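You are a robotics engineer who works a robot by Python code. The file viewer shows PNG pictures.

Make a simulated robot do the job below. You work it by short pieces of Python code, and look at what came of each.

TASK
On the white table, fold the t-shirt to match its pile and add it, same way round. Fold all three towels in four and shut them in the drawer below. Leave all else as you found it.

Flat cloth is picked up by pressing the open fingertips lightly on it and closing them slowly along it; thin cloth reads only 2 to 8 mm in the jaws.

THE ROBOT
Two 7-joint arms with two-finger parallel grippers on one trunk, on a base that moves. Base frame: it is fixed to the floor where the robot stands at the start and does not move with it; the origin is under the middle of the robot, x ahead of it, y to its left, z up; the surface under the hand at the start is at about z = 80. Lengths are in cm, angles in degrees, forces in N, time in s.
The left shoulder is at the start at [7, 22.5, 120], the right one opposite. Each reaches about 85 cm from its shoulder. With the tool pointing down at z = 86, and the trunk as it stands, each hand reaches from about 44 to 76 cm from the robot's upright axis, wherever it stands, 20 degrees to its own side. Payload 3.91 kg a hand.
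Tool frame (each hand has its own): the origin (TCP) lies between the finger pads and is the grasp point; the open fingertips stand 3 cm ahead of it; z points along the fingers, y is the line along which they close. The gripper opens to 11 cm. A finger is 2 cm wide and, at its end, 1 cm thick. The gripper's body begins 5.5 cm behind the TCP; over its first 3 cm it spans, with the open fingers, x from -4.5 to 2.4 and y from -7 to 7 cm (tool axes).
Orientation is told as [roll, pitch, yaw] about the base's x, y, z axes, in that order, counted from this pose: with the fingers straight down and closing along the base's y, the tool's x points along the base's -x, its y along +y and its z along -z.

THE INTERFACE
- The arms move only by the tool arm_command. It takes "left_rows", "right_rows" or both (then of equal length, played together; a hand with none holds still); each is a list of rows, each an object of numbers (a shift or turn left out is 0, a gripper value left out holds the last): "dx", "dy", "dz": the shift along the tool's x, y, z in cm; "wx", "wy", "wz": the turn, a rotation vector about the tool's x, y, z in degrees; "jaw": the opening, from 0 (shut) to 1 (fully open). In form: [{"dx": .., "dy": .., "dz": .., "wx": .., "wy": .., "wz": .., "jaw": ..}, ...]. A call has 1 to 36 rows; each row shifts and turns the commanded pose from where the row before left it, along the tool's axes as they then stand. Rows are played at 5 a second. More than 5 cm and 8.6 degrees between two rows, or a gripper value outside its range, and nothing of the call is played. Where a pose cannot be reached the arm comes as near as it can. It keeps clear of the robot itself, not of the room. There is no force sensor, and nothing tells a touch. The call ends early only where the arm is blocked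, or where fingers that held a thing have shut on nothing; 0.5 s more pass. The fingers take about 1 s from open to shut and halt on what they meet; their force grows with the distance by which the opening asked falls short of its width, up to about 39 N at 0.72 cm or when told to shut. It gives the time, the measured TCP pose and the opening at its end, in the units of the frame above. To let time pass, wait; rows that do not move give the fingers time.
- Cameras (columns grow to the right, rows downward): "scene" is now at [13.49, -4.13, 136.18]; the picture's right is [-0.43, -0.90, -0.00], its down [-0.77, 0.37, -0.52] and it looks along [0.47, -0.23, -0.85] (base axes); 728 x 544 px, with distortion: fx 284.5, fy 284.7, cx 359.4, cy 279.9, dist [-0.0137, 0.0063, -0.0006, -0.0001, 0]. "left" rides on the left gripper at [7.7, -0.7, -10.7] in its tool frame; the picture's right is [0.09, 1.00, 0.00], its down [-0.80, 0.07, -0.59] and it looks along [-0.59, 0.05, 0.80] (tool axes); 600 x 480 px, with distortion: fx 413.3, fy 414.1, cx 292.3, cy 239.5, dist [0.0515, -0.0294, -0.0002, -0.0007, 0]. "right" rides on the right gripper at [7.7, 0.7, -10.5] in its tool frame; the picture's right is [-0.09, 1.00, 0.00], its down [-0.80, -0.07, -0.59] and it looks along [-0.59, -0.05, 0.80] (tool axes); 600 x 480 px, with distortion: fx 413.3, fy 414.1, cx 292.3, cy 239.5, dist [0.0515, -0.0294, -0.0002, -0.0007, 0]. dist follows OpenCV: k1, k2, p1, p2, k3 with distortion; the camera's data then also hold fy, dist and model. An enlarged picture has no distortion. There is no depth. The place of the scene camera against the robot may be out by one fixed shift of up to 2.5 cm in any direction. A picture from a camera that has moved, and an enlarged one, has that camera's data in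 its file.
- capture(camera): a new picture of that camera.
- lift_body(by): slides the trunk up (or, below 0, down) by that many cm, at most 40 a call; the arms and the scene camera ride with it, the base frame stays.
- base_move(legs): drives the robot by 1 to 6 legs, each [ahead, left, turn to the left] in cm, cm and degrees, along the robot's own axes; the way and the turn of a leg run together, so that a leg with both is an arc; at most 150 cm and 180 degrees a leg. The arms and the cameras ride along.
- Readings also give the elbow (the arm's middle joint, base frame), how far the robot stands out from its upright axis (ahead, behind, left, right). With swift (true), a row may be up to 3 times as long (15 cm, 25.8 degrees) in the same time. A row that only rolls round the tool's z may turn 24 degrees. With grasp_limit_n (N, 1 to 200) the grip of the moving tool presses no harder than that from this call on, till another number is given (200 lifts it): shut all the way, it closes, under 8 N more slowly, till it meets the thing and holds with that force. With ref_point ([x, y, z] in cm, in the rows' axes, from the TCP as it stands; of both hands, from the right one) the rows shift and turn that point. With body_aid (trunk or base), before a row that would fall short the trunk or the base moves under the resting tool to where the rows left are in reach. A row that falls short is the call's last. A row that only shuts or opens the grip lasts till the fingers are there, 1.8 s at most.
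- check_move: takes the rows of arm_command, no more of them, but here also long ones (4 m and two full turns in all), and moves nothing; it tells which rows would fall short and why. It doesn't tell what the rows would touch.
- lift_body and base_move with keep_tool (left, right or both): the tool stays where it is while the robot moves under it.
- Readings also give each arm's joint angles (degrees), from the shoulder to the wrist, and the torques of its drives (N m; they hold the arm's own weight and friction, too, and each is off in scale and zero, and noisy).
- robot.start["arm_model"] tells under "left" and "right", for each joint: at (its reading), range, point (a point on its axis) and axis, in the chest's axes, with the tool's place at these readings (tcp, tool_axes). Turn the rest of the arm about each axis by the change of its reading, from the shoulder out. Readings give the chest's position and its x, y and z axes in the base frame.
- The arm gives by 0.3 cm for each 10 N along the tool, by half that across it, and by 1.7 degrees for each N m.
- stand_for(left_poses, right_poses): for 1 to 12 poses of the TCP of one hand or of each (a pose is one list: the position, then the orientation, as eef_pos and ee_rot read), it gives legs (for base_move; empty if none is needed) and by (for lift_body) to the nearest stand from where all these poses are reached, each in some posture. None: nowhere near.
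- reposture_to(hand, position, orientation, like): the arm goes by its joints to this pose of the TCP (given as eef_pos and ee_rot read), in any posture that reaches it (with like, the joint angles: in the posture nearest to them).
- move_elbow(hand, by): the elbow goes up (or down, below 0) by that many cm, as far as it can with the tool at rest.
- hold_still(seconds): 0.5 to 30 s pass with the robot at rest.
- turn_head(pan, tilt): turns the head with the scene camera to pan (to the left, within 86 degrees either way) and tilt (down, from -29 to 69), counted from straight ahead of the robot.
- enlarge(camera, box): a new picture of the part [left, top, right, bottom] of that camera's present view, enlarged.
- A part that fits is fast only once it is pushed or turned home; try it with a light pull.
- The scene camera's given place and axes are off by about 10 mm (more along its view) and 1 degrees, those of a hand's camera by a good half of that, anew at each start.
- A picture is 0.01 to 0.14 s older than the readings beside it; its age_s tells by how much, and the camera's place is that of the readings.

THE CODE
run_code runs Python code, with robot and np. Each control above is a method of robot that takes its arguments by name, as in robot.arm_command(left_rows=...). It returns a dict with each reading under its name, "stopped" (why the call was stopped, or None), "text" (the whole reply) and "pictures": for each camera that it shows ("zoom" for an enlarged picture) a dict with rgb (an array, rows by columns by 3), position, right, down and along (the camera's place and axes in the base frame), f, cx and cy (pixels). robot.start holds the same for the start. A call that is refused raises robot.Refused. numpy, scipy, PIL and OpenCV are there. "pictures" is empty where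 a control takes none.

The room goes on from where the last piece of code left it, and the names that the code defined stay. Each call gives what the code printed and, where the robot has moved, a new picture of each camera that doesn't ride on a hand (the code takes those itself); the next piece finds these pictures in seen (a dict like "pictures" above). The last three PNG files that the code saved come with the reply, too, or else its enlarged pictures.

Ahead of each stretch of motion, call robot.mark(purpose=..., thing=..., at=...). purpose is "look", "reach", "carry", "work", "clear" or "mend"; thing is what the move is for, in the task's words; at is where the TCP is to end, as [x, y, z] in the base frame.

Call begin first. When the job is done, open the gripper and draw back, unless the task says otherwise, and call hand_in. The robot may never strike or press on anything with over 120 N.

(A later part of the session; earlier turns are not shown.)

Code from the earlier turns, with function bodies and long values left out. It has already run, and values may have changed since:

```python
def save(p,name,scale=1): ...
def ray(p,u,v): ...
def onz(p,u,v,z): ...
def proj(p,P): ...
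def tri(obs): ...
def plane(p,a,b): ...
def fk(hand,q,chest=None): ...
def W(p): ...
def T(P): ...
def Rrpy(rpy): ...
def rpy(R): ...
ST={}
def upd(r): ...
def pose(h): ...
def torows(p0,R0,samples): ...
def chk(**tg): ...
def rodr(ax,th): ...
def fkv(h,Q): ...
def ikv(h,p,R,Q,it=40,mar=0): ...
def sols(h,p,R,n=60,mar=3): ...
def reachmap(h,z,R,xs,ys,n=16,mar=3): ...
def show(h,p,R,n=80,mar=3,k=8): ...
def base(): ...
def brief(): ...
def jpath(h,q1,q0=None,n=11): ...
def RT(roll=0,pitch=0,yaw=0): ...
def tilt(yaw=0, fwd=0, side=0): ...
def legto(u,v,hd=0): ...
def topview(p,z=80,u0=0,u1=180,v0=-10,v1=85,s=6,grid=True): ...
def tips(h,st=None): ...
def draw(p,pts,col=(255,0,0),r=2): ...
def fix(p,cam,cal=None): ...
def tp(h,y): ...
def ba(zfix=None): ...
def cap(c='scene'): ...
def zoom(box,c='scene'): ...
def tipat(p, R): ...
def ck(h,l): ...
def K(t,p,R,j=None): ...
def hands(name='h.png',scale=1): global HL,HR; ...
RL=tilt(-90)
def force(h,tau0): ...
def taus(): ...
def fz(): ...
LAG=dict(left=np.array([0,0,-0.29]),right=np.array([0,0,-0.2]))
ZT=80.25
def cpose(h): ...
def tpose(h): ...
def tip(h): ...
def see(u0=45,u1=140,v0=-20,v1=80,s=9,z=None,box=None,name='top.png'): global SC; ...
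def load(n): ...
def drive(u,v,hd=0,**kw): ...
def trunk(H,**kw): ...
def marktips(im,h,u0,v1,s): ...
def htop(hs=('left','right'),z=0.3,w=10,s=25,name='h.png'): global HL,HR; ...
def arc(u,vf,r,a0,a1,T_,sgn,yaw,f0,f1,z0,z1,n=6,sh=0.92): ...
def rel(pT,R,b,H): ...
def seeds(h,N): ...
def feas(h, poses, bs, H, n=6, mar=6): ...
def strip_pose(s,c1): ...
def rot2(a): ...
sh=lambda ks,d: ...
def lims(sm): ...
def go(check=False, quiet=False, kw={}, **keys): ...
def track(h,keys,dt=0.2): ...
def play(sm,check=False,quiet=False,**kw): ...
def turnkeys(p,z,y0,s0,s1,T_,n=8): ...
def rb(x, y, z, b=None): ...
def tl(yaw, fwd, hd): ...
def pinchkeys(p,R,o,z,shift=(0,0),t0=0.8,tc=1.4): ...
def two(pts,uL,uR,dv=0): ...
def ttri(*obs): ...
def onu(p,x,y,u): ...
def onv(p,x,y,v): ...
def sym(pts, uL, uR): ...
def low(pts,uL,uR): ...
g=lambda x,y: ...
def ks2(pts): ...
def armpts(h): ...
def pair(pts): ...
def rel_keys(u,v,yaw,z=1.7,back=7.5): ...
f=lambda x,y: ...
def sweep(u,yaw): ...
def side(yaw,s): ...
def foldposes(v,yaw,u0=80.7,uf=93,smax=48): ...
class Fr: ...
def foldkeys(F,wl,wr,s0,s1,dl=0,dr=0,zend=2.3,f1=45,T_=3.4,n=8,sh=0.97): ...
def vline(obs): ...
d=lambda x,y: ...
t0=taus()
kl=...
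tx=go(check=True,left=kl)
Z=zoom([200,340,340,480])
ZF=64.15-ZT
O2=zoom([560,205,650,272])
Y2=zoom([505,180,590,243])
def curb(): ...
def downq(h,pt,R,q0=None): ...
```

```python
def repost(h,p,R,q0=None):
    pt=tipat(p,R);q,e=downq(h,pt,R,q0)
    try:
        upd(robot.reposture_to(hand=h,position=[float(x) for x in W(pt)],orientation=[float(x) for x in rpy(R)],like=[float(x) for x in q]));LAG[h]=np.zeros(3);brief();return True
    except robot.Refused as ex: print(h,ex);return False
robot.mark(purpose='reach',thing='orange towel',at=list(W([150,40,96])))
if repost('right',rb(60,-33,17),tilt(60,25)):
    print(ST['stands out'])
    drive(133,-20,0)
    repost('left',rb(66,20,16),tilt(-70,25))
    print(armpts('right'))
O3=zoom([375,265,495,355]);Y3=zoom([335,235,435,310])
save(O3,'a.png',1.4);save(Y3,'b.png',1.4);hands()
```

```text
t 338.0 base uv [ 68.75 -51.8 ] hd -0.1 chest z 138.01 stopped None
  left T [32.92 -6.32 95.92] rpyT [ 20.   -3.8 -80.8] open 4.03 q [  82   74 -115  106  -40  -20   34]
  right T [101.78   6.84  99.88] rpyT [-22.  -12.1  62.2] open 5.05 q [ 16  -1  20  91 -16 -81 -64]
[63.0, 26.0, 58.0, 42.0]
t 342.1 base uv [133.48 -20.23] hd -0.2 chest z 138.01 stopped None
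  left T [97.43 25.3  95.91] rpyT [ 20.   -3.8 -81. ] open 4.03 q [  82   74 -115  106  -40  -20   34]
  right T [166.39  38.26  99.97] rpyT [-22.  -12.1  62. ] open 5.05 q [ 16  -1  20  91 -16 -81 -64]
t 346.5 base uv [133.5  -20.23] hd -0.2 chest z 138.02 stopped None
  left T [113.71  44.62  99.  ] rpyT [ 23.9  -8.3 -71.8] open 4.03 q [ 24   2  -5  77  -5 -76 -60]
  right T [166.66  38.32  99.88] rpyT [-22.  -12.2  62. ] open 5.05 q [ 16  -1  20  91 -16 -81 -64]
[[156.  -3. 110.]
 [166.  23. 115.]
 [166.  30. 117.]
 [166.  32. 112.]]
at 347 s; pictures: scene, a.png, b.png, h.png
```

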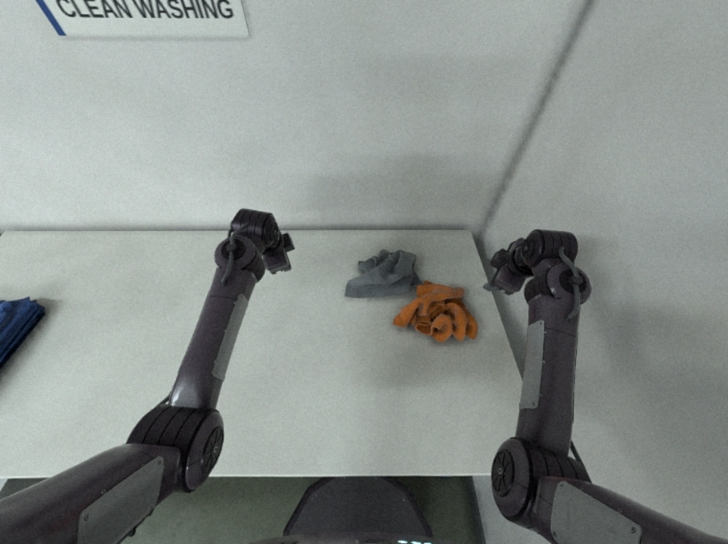

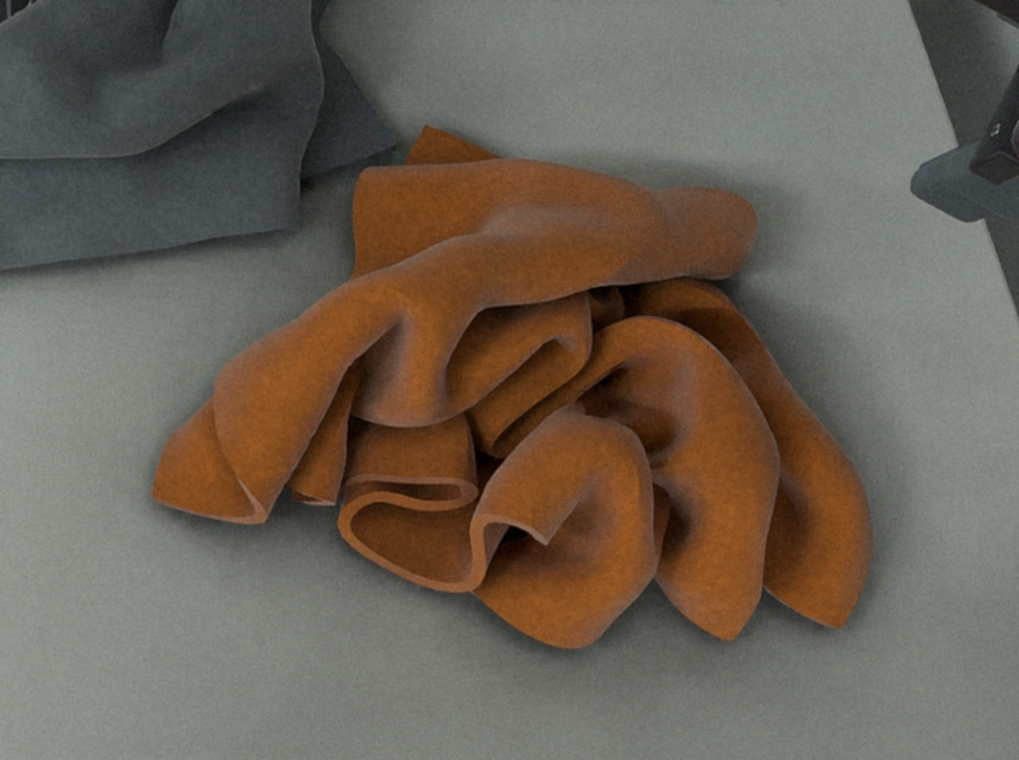

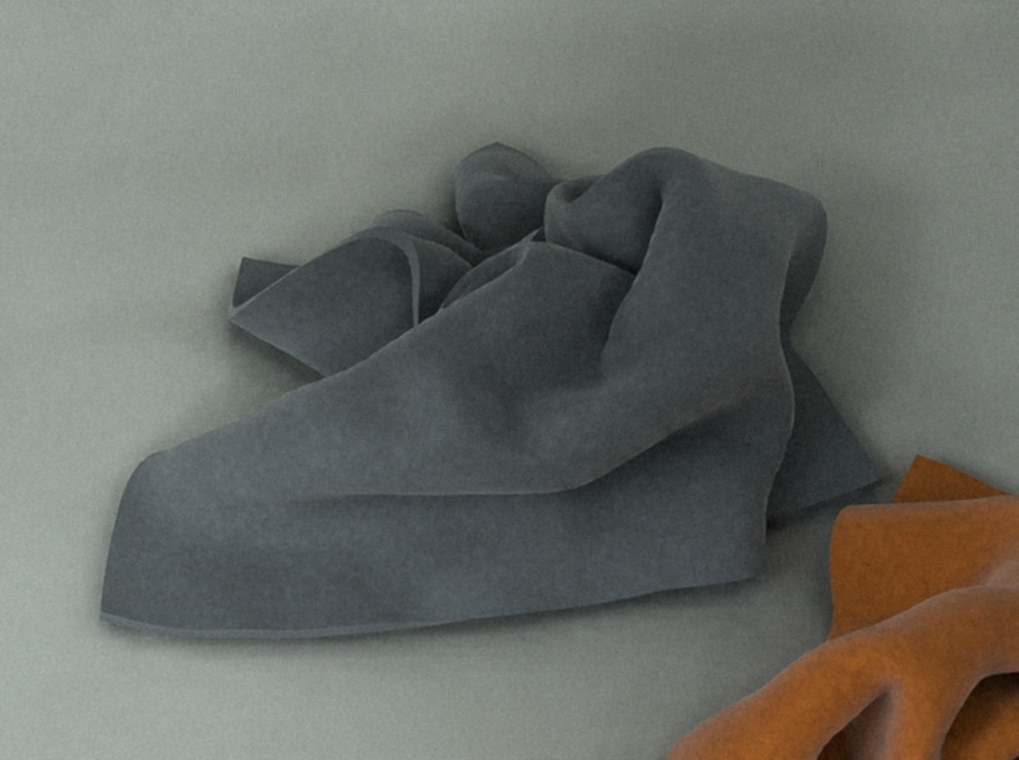

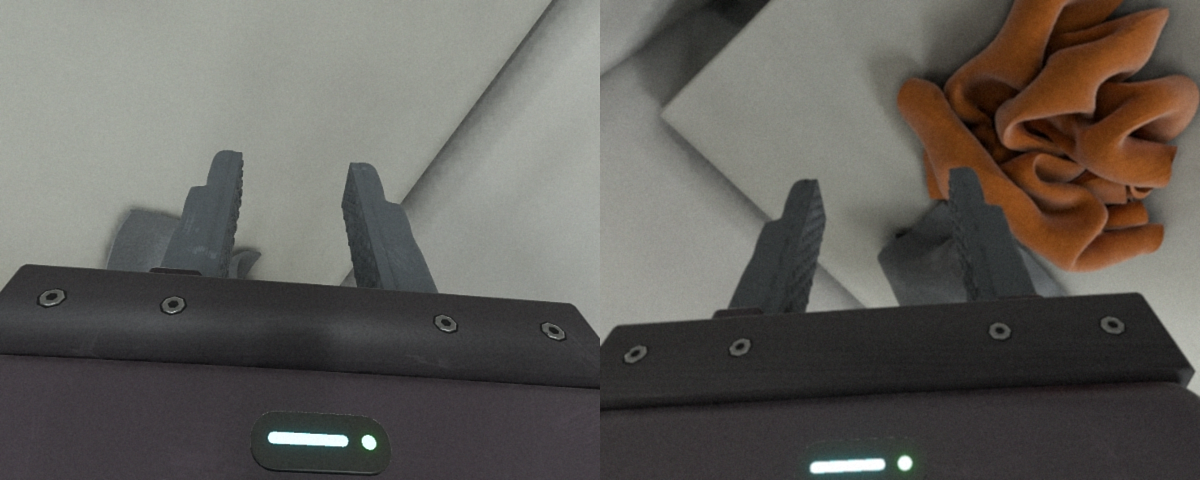

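```python
a=zoom([80,180,280,290],'left');b=zoom([280,0,600,290],'right')
save(a,'a.png',1.3);save(b,'b.png',1.6)
see(u0=122,u1=172,v0=25,v1=70,z=ZT+0.6,s=20,box=[335,240,490,352])
```

```text
at 347 s; pictures: a.png, b.png, top.png
```

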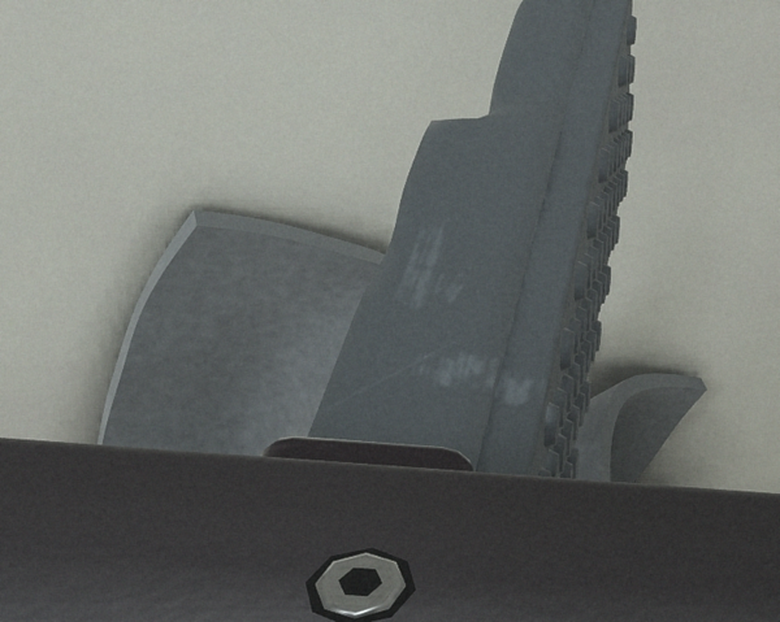

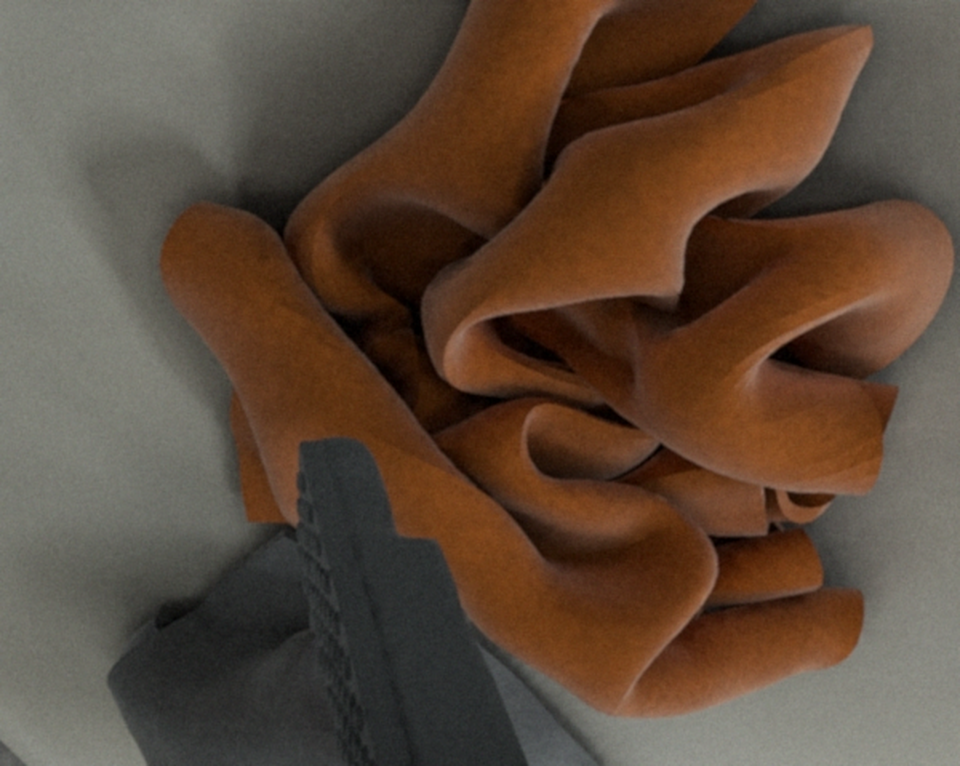

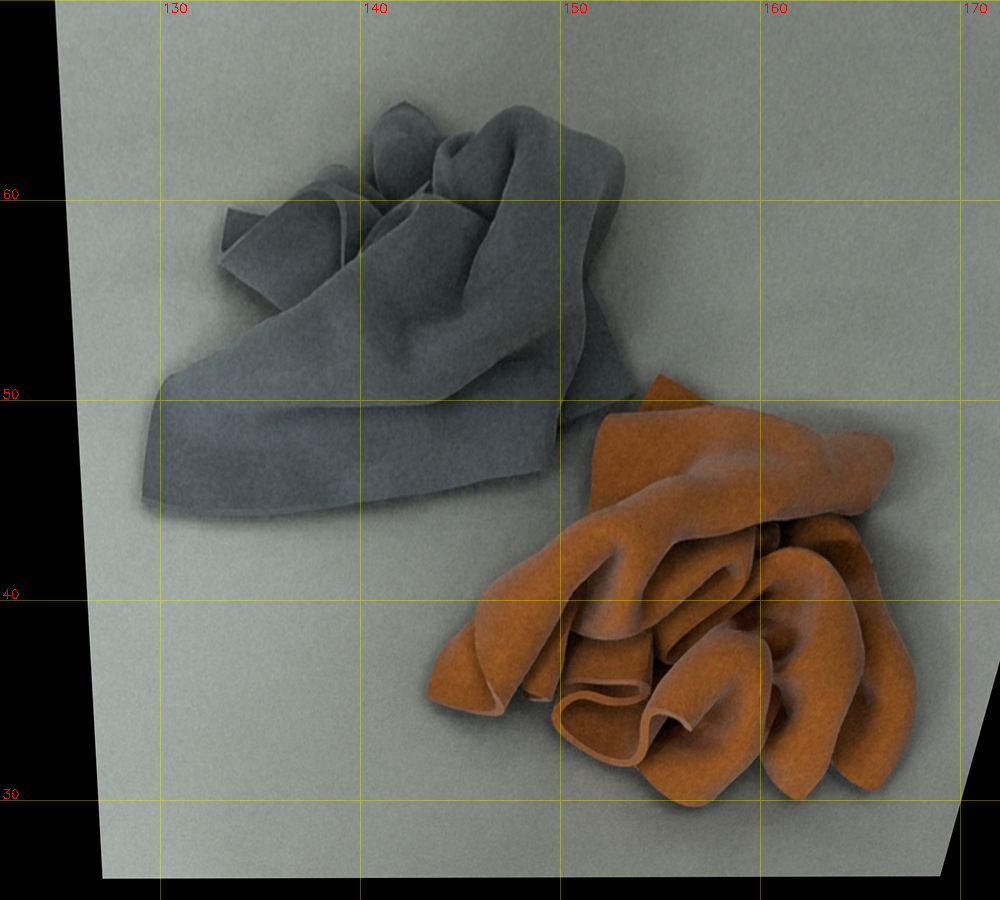

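```python
robot.mark(purpose='reach',thing='grey towel, corner',at=list(W([131.6,47.3,83.3])))
drive(133,-10.5,0)
go(left=[K(2.2,[131.7,47.3,3.0],RL,3.4)],right=[K(2.2,[160,48,14],tilt(90,10),3.4)])
htop(('left',),z=0.5);hands('a.png',1.2)
```

```text
t 348.5 base uv [132.94 -10.77] hd 0.4 chest z 138.01 stopped None
  left T [112.88  54.3   98.99] rpyT [ 23.7  -8.2 -71.5] open 4.03 q [ 24   1  -5  77  -5 -76 -60]
  right T [165.87  48.24  99.89] rpyT [-22.  -12.2  62.2] open 5.05 q [ 16  -1  20  91 -16 -81 -64]
t 351.8 base uv [132.95 -10.77] hd 0.4 chest z 138.03 stopped None
  left T [131.79  47.33  86.21] rpyT [  0.   -0.1 -89.9] open 3.42 q [ 38 -13 -19  36  -7 -75 -60]
  right T [159.86  47.45  97.33] rpyT [-10.2   0.1  89.8] open 3.55 q [ 21   1  11  82 -26 -92 -75]
at 352 s; pictures: scene, h.png, a.png
```

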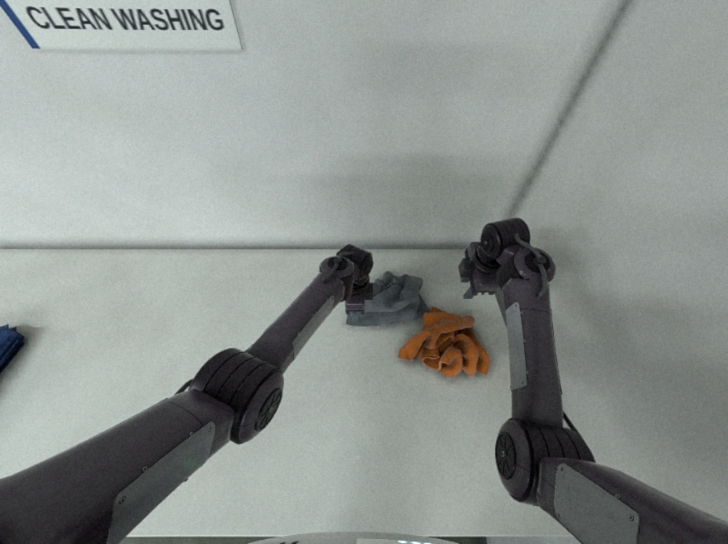

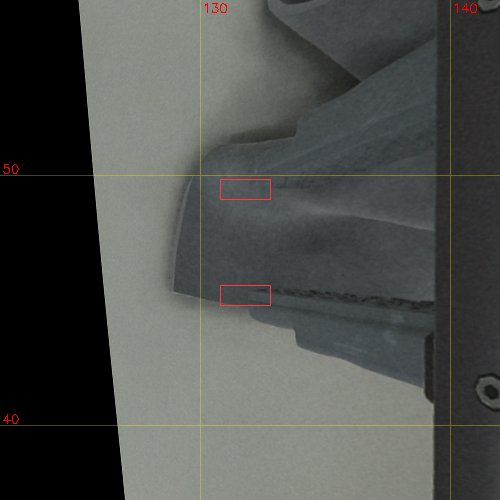

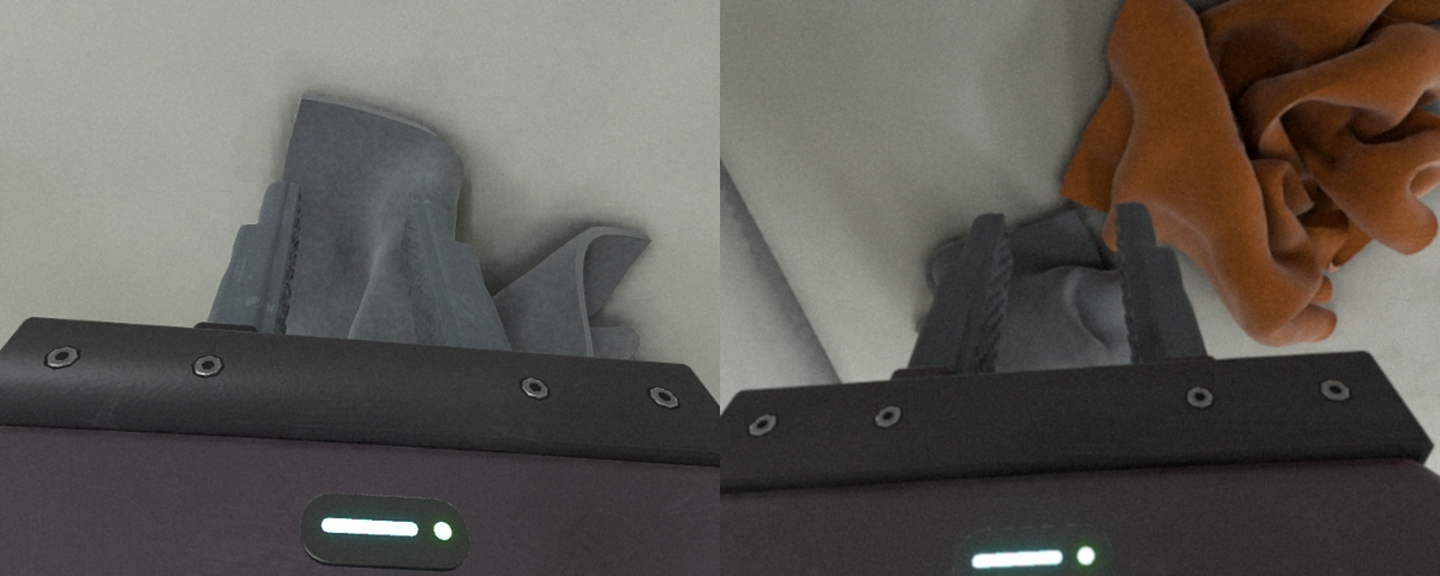

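```python
t0=taus()
go(left=pinchkeys([131.2,47.1],RL,3.1,-0.15,(0,1.25)))
print(tip('left'),force('left',t0['left']),ST['left_opening'])
robot.mark(purpose='work',thing='grey towel: spread',at=list(W([128,42,98])))
if 0.15<ST['left_opening']<0.7:
    go(left=[K(1.8,[128.5,45,14],tilt(-90,15),0)])
hands();Z=see(u0=115,u1=170,v0=25,v1=70,z=ZT+0.6,s=18,box=[320,245,490,372]);save(Z,'a.png',1.4)
```

```text
t 356.3 base uv [132.94 -10.77] hd 0.4 chest z 138.02 stopped None
  left T [131.42  48.28  83.48] rpyT [  0.4  -0.2 -90.2] open 0.0 q [ 50 -17 -17  11  -5 -62 -63]
  right T [159.86  47.43  97.31] rpyT [-10.2   0.1  89.8] open 3.55 q [ 21   1  11  81 -26 -92 -75]
[131.43  48.3    0.23] [2.13 1.02 8.62] 0.0
at 356 s; pictures: scene, h.png, top.png, a.png
```

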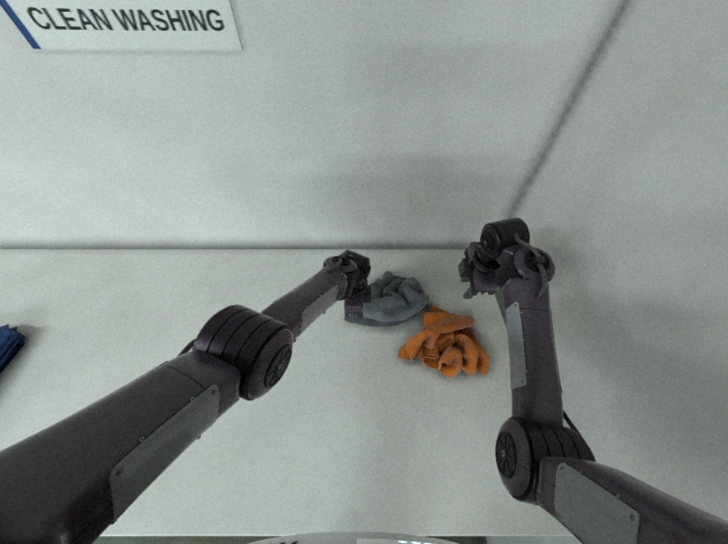

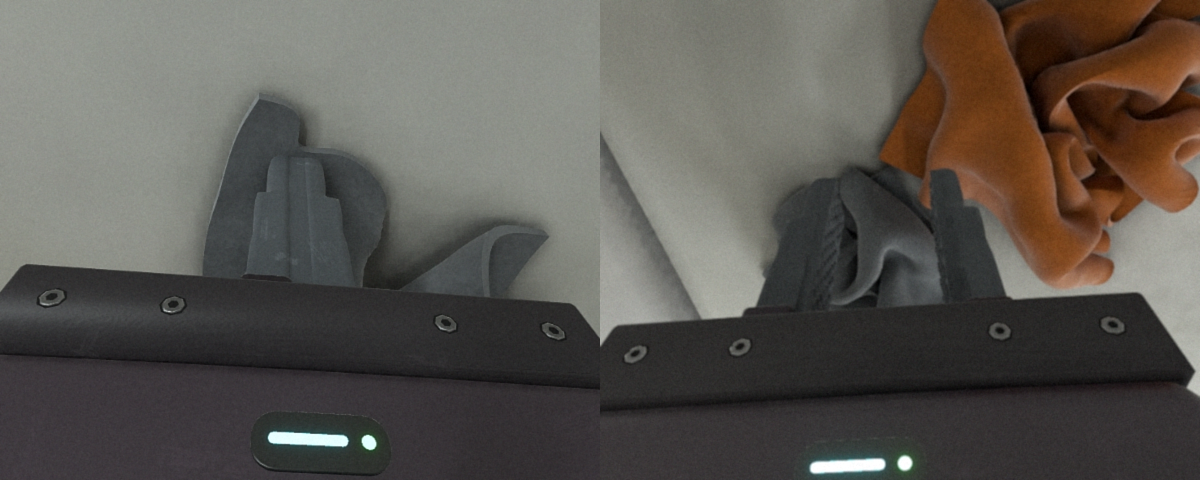

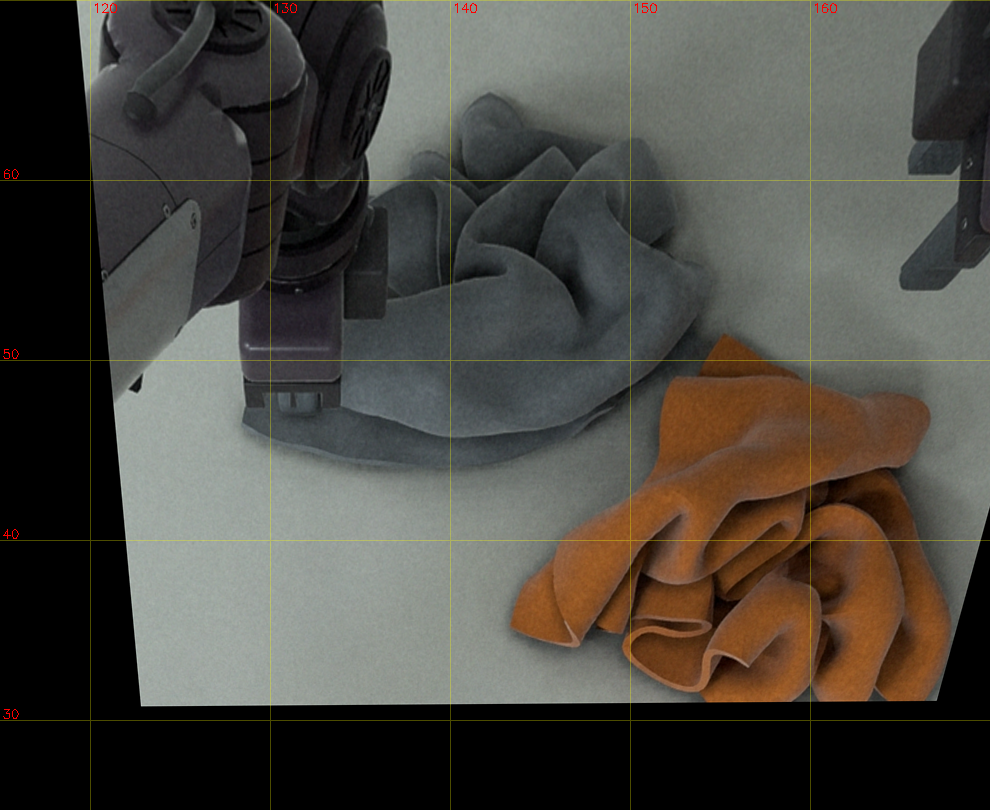

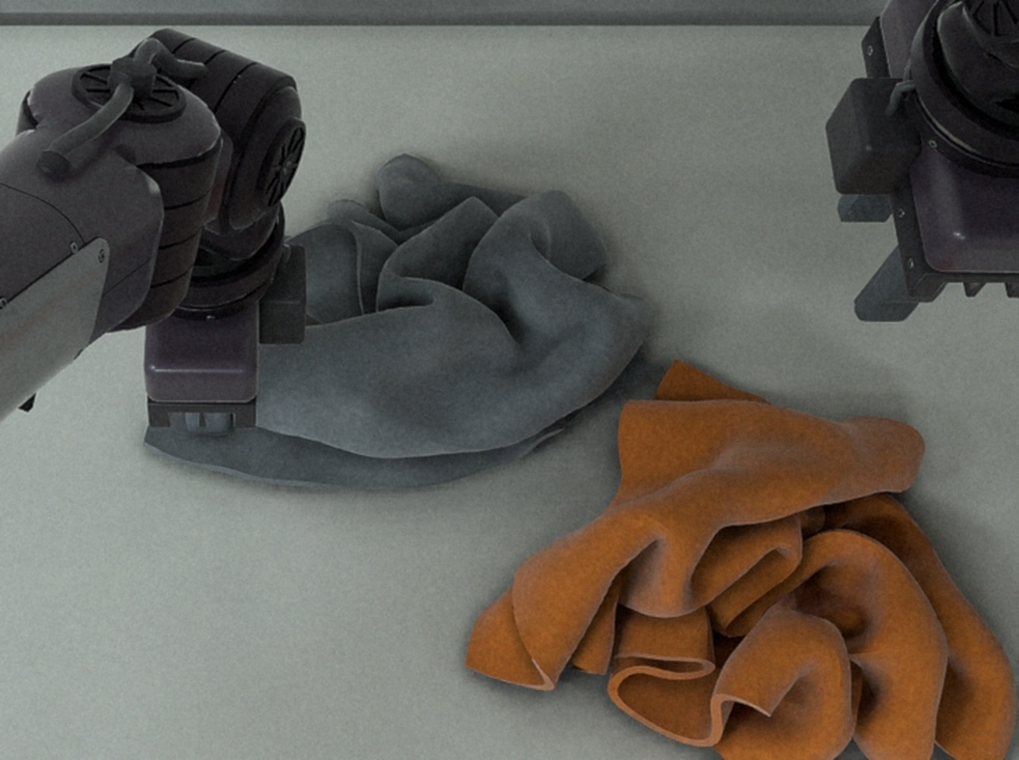

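```python
robot.mark(purpose='mend',thing='grey towel, corner: pinch again',at=list(W([132,46.5,83.3])))
RQ=tilt(-25)
go(left=[K(0.6,[131.4,48,3],RL,1.0),K(2.2,[132.0,46.6,3],RQ,4.0)])
htop(('left',),z=0.4,w=8,s=40);hands('a.png',1.2)
```

```text
t 359.9 base uv [132.94 -10.77] hd 0.4 chest z 137.95 stopped None
  left T [131.81  46.04  86.28] rpyT [  0.1   0.7 -25.2] open 3.98 q [ 35 -12 -21  41 -10 -78   8]
  right T [159.87  47.49  97.29] rpyT [-10.2   0.1  89.8] open 3.55 q [ 21   1  11  82 -26 -92 -75]
at 360 s; pictures: scene, h.png, a.png
```

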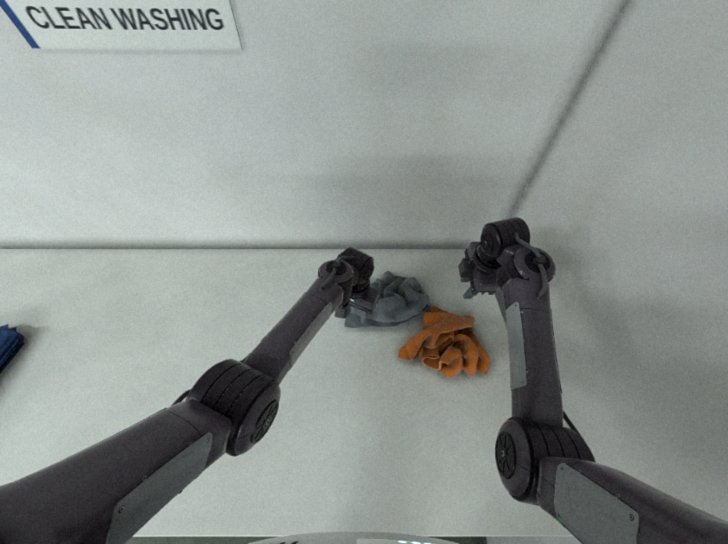

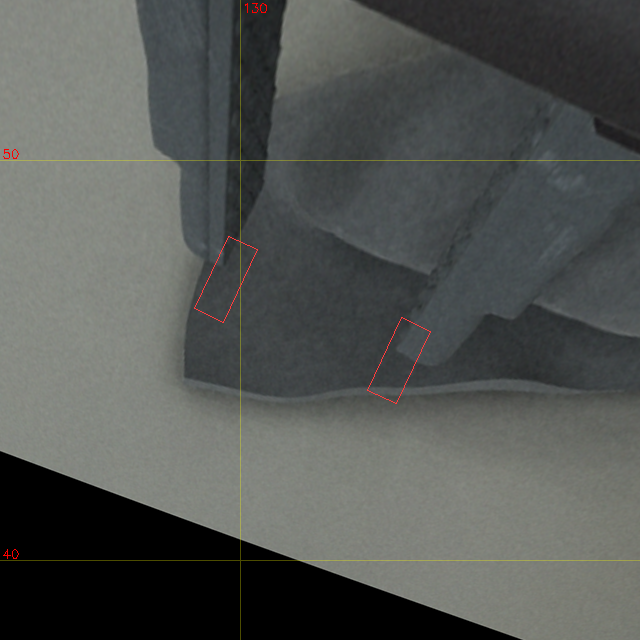

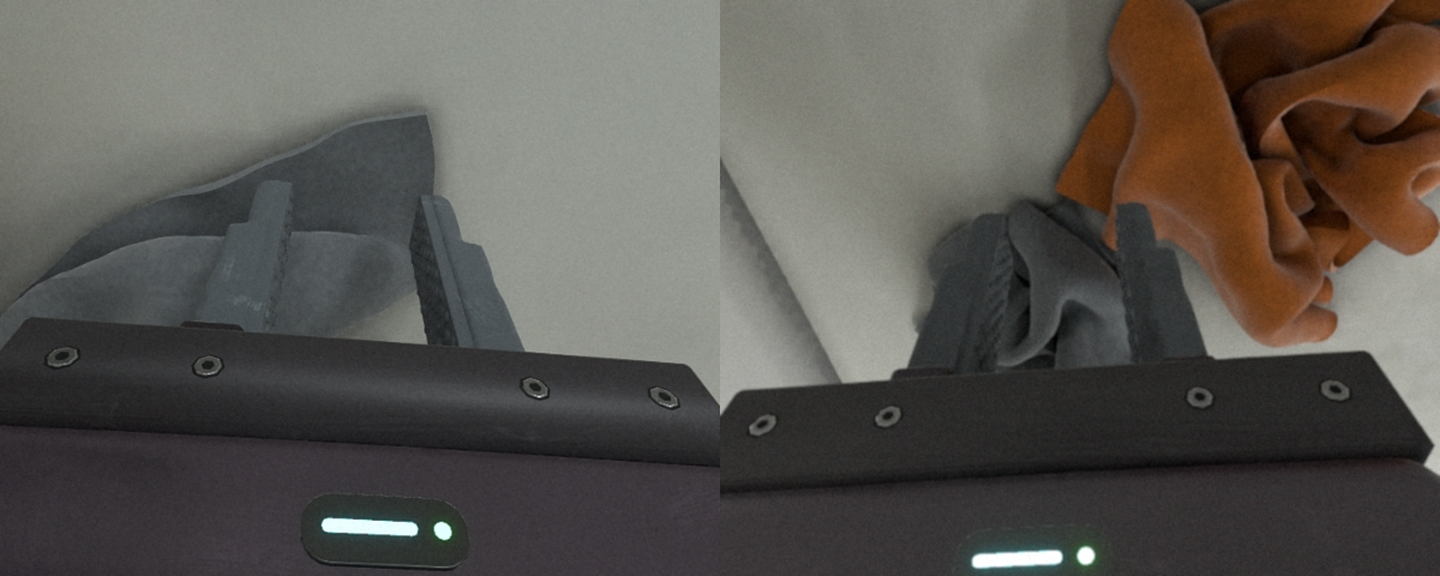

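```python
RQ=tilt(-3);t0=taus()
go(left=pinchkeys([131.7,45.6],RQ,4.0,-0.2,(1.5,-0.05),t0=1.0))
print(tip('left'),force('left',t0['left']),ST['left_opening'])
robot.mark(purpose='work',thing='grey towel: spread',at=list(W([128,42,98])))
if 0.15<ST['left_opening']<0.8:
    go(left=[K(1.8,[129,43,15],tilt(-10,15),0)])
hands();Z=see(u0=115,u1=170,v0=25,v1=70,z=ZT+0.6,s=18,box=[320,245,490,372]);save(Z,'a.png',1.4)
```

```text
t 368.4 base uv [132.94 -10.77] hd 0.4 chest z 138.04 stopped None
  left T [133.17  45.73  83.34] rpyT [ 0.  -0.6 -2.6] open 0.65 q [ 40 -13 -24  29 -15 -68  38]
  right T [159.84  47.46  97.31] rpyT [-10.2   0.1  89.8] open 3.55 q [ 21   1  11  81 -26 -92 -75]
[133.17  45.76   0.09] [-1.38  0.07  6.98] 0.65
t 370.7 base uv [132.94 -10.77] hd 0.4 chest z 138.03 stopped None
  left T [128.94  42.16  98.2 ] rpyT [  2.7 -14.  -10.4] open 0.6 q [ 17  -2 -23  89 -26 -92  39]
  right T [159.83  47.51  97.29] rpyT [-10.2   0.1  89.8] open 3.55 q [ 21   1  11  81 -26 -92 -75]
at 371 s; pictures: scene, h.png, top.png, a.png
```

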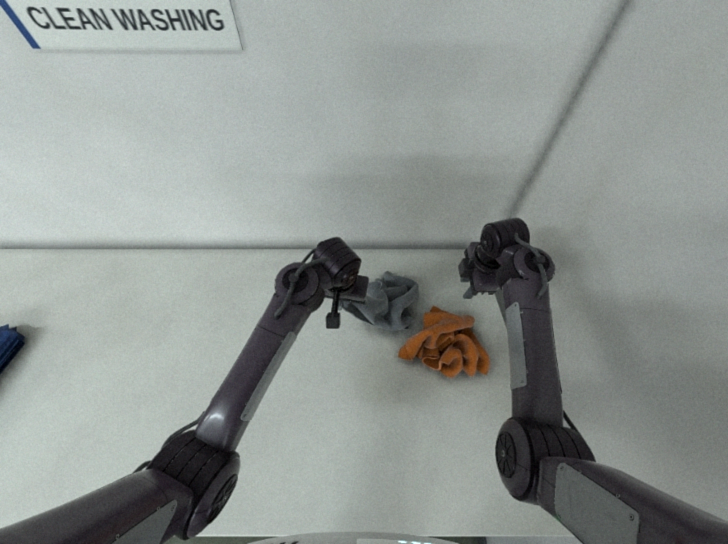

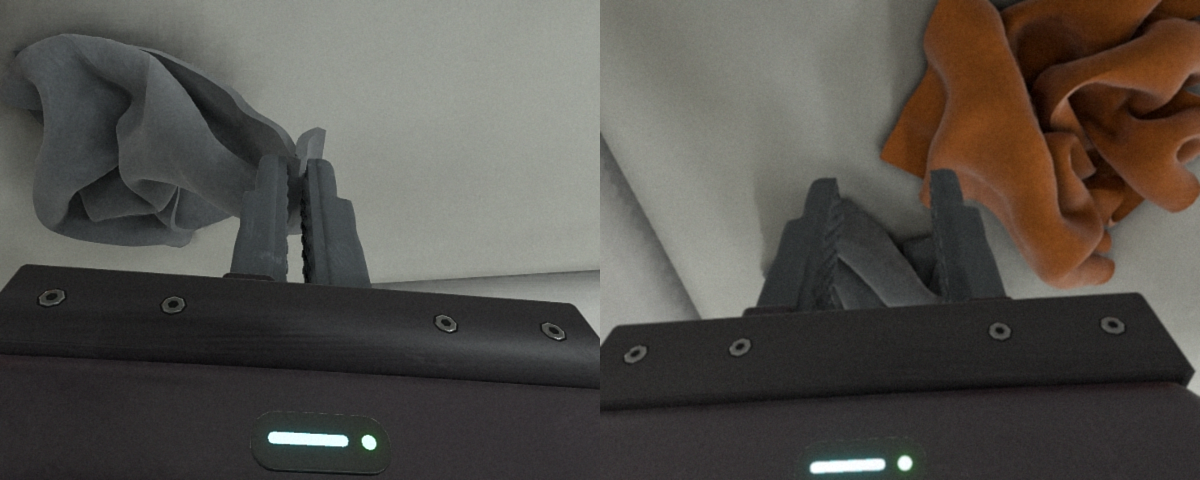

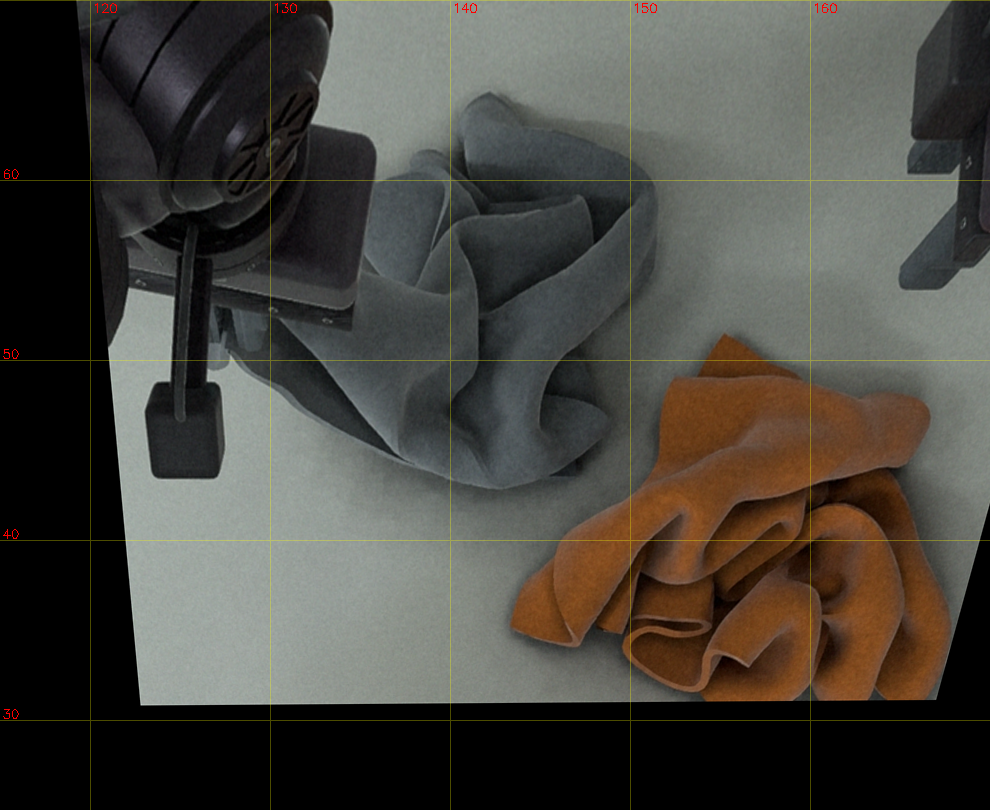

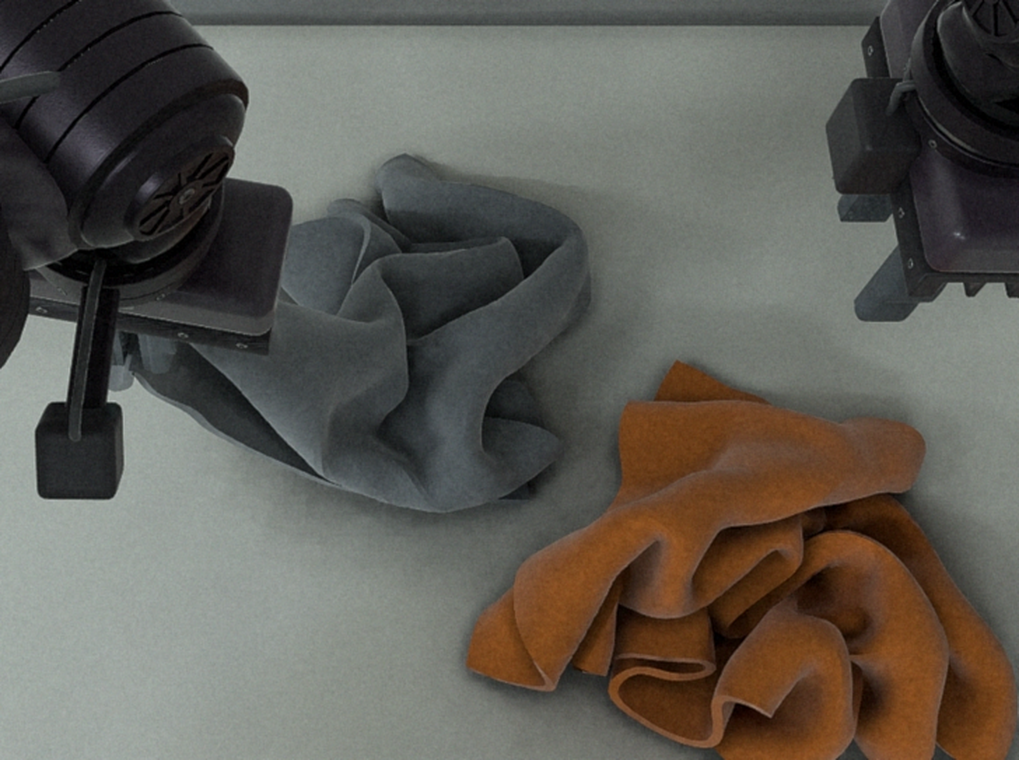

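```python
brief()
see(95,180,10,80,11)
hands('h.png')
save(SC,'s.png',1.3)
```

```text
t 370.7 base uv [132.94 -10.77] hd 0.4 chest z 138.03 stopped None
  left T [128.94  42.16  98.2 ] rpyT [  2.7 -14.  -10.4] open 0.6 q [ 17  -2 -23  89 -26 -92  39]
  right T [159.83  47.51  97.29] rpyT [-10.2   0.1  89.8] open 3.55 q [ 21   1  11  81 -26 -92 -75]
at 371 s; pictures: top.png, h.png, s.png
```

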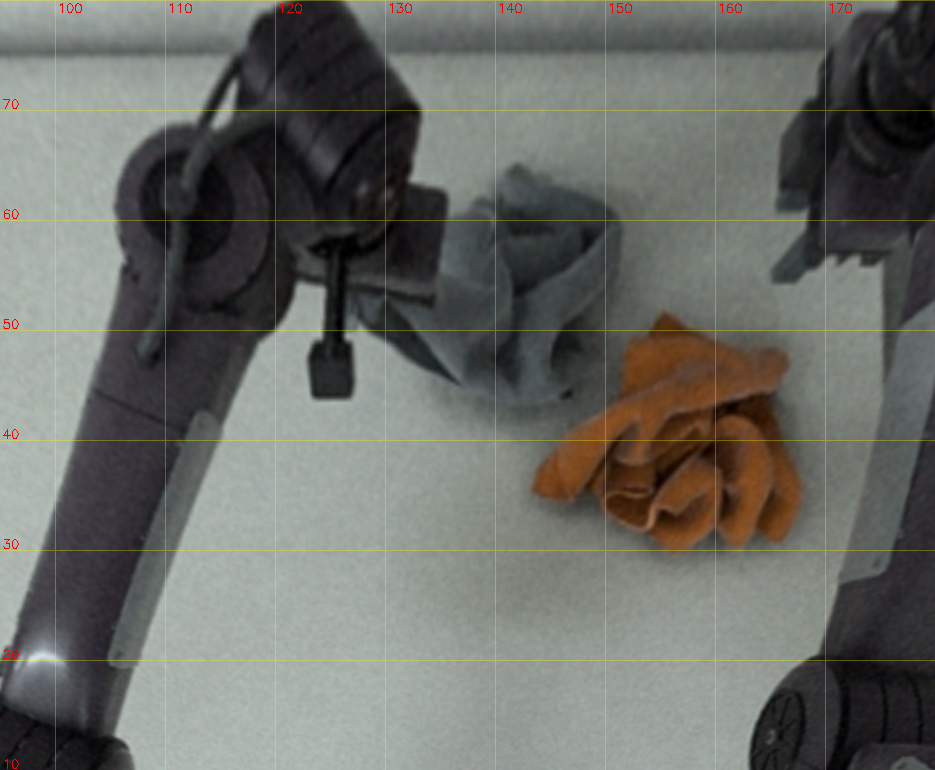

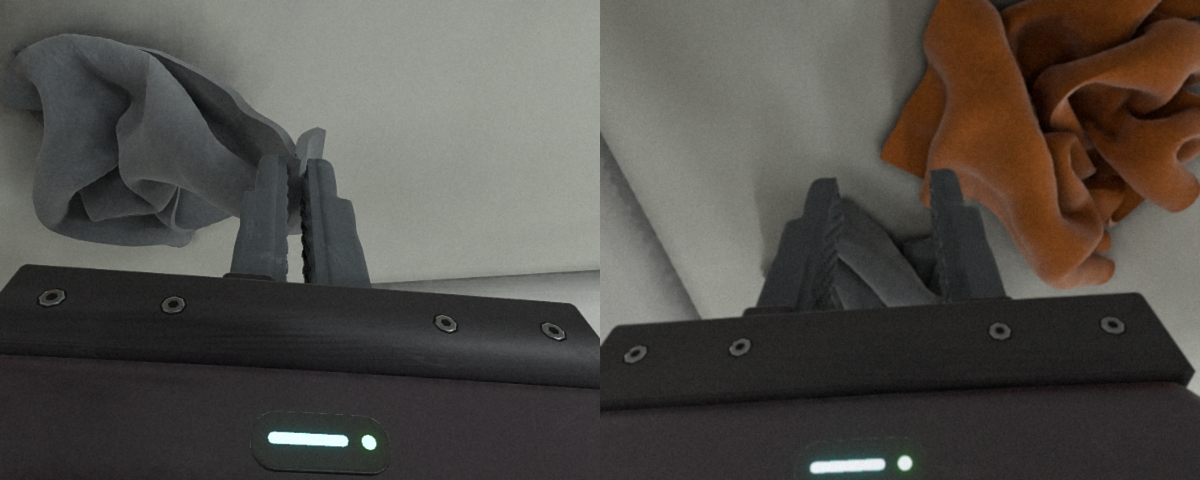

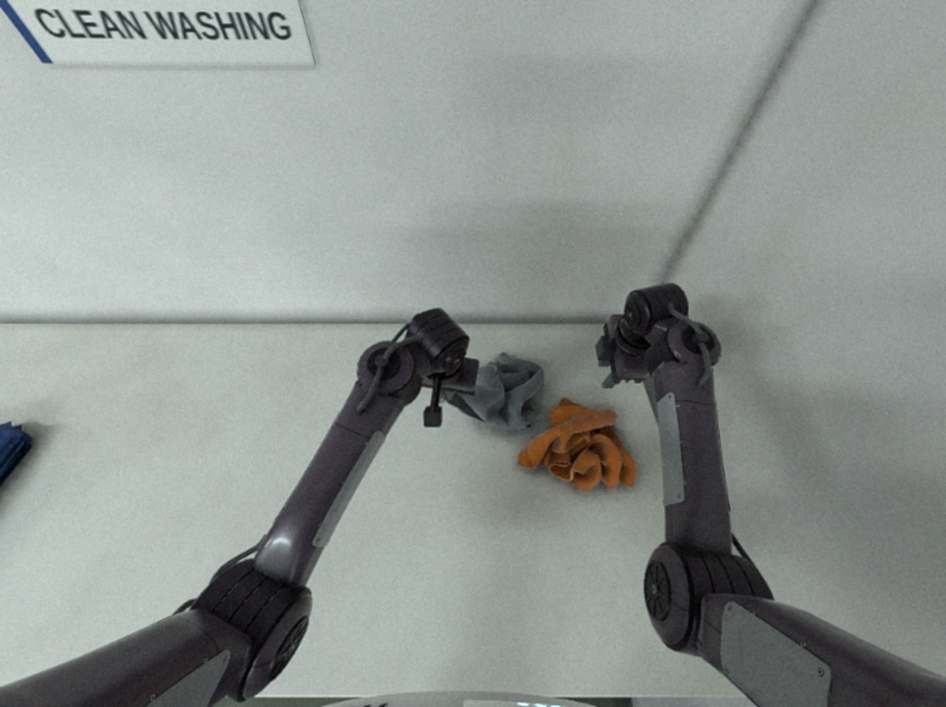

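```python
robot.mark(purpose='carry',thing='grey towel',at=[float(x) for x in W(np.array([126,44,ZT+56]))])
r=go(check=True,left=[K(1.2,[130,46,32],tilt(-10,35),0),K(2.8,[126,45,56],tilt(-10,60),0)],right=[K(1.2,[159,46,18],tilt(90,20),3.5),K(2.8,[153,38,24],tilt(60,50),5)])
brief()
see(95,180,10,80,11)
hands('h.png')
save(SC,'s.png',1.3)
```

```text
t 370.7 base uv [132.94 -10.77] hd 0.4 chest z 138.03 stopped None
  left T [128.94  42.16  98.2 ] rpyT [  2.7 -14.  -10.4] open 0.6 q [ 17  -2 -23  89 -26 -92  39]
  right T [159.83  47.51  97.29] rpyT [-10.2   0.1  89.8] open 3.55 q [ 21   1  11  81 -26 -92 -75]
at 371 s; pictures: scene, top.png, h.png, s.png
```

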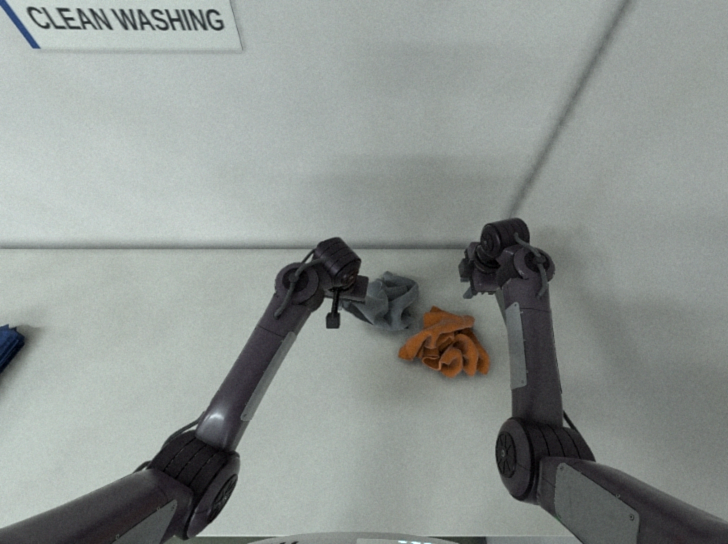

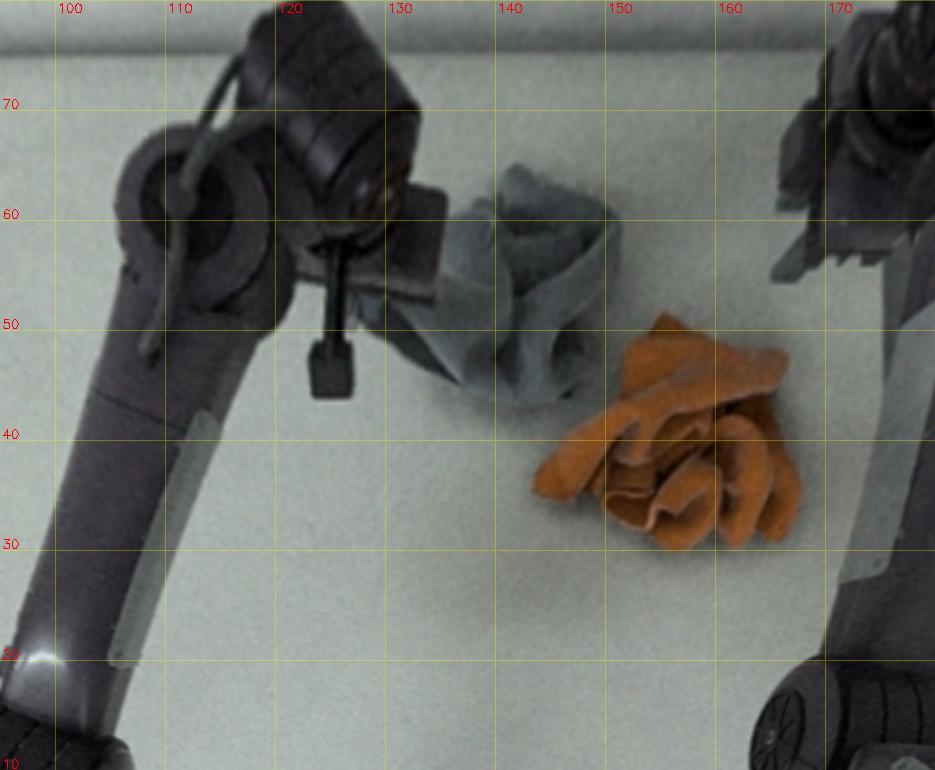

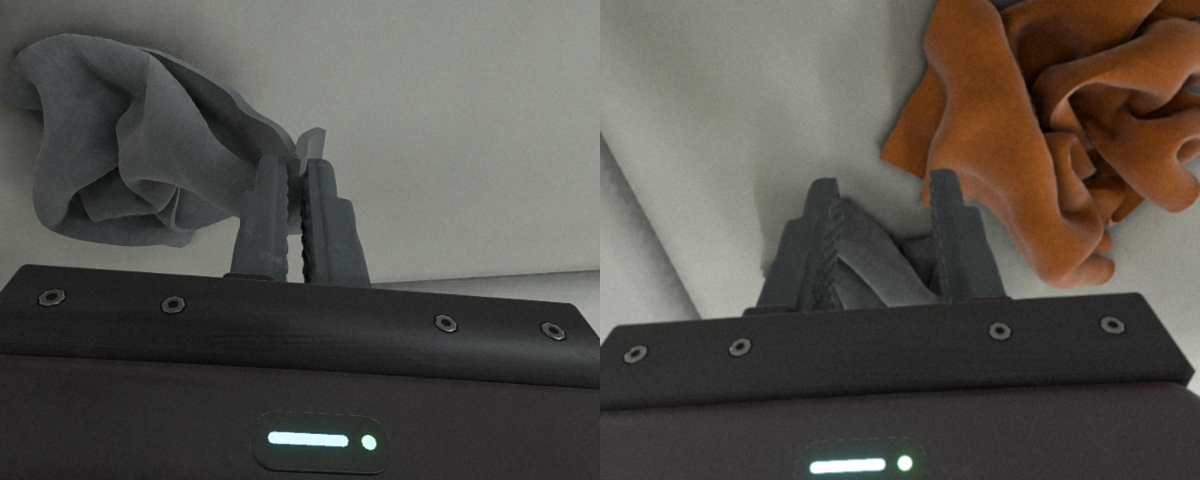

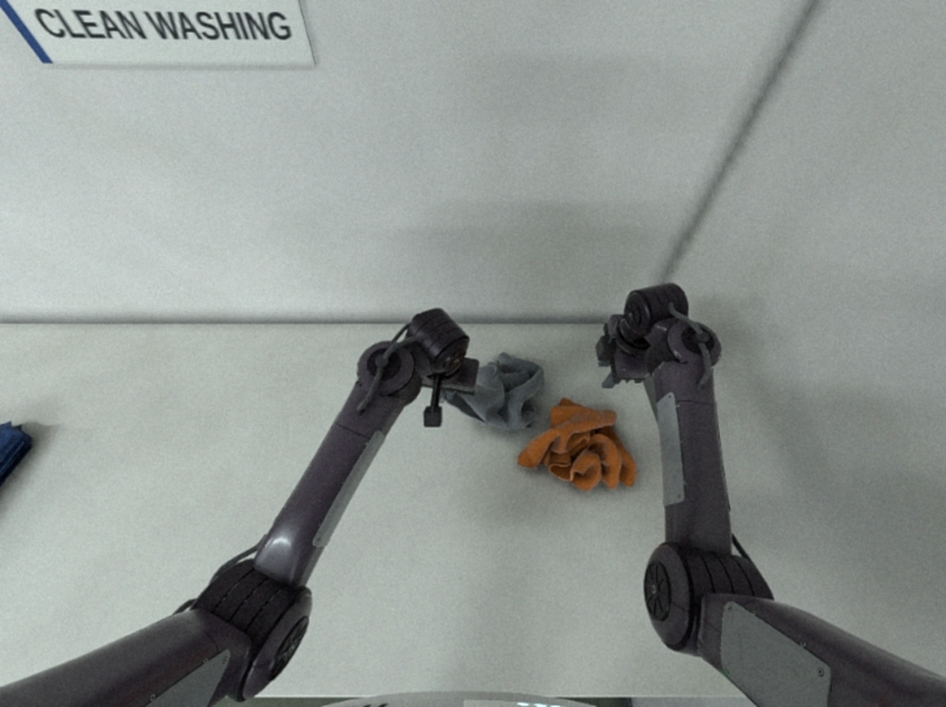

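```python
r=go(left=[K(1.2,[130,46,32],tilt(-10,35),0),K(2.8,[126,45,56],tilt(-10,60),0)],right=[K(1.2,[159,46,18],tilt(90,20),3.5),K(2.8,[153,38,24],tilt(60,50),5)])
hands('h.png')
SC=cap();save(zoom([220,120,520,420]),'s.png')
```

```text
t 374.1 base uv [132.94 -10.77] hd 0.4 chest z 137.98 stopped None
  left T [125.84  42.14 137.72] rpyT [ 16.3 -58.7 -19.3] open 0.6 q [  40   -1  -22  125  -27 -108   37]
  right T [153.11  35.7  106.23] rpyT [-45.6 -22.4  69.6] open 4.85 q [-22  14 -11 131  11 -58 -52]
at 375 s; pictures: scene, h.png, s.png
```

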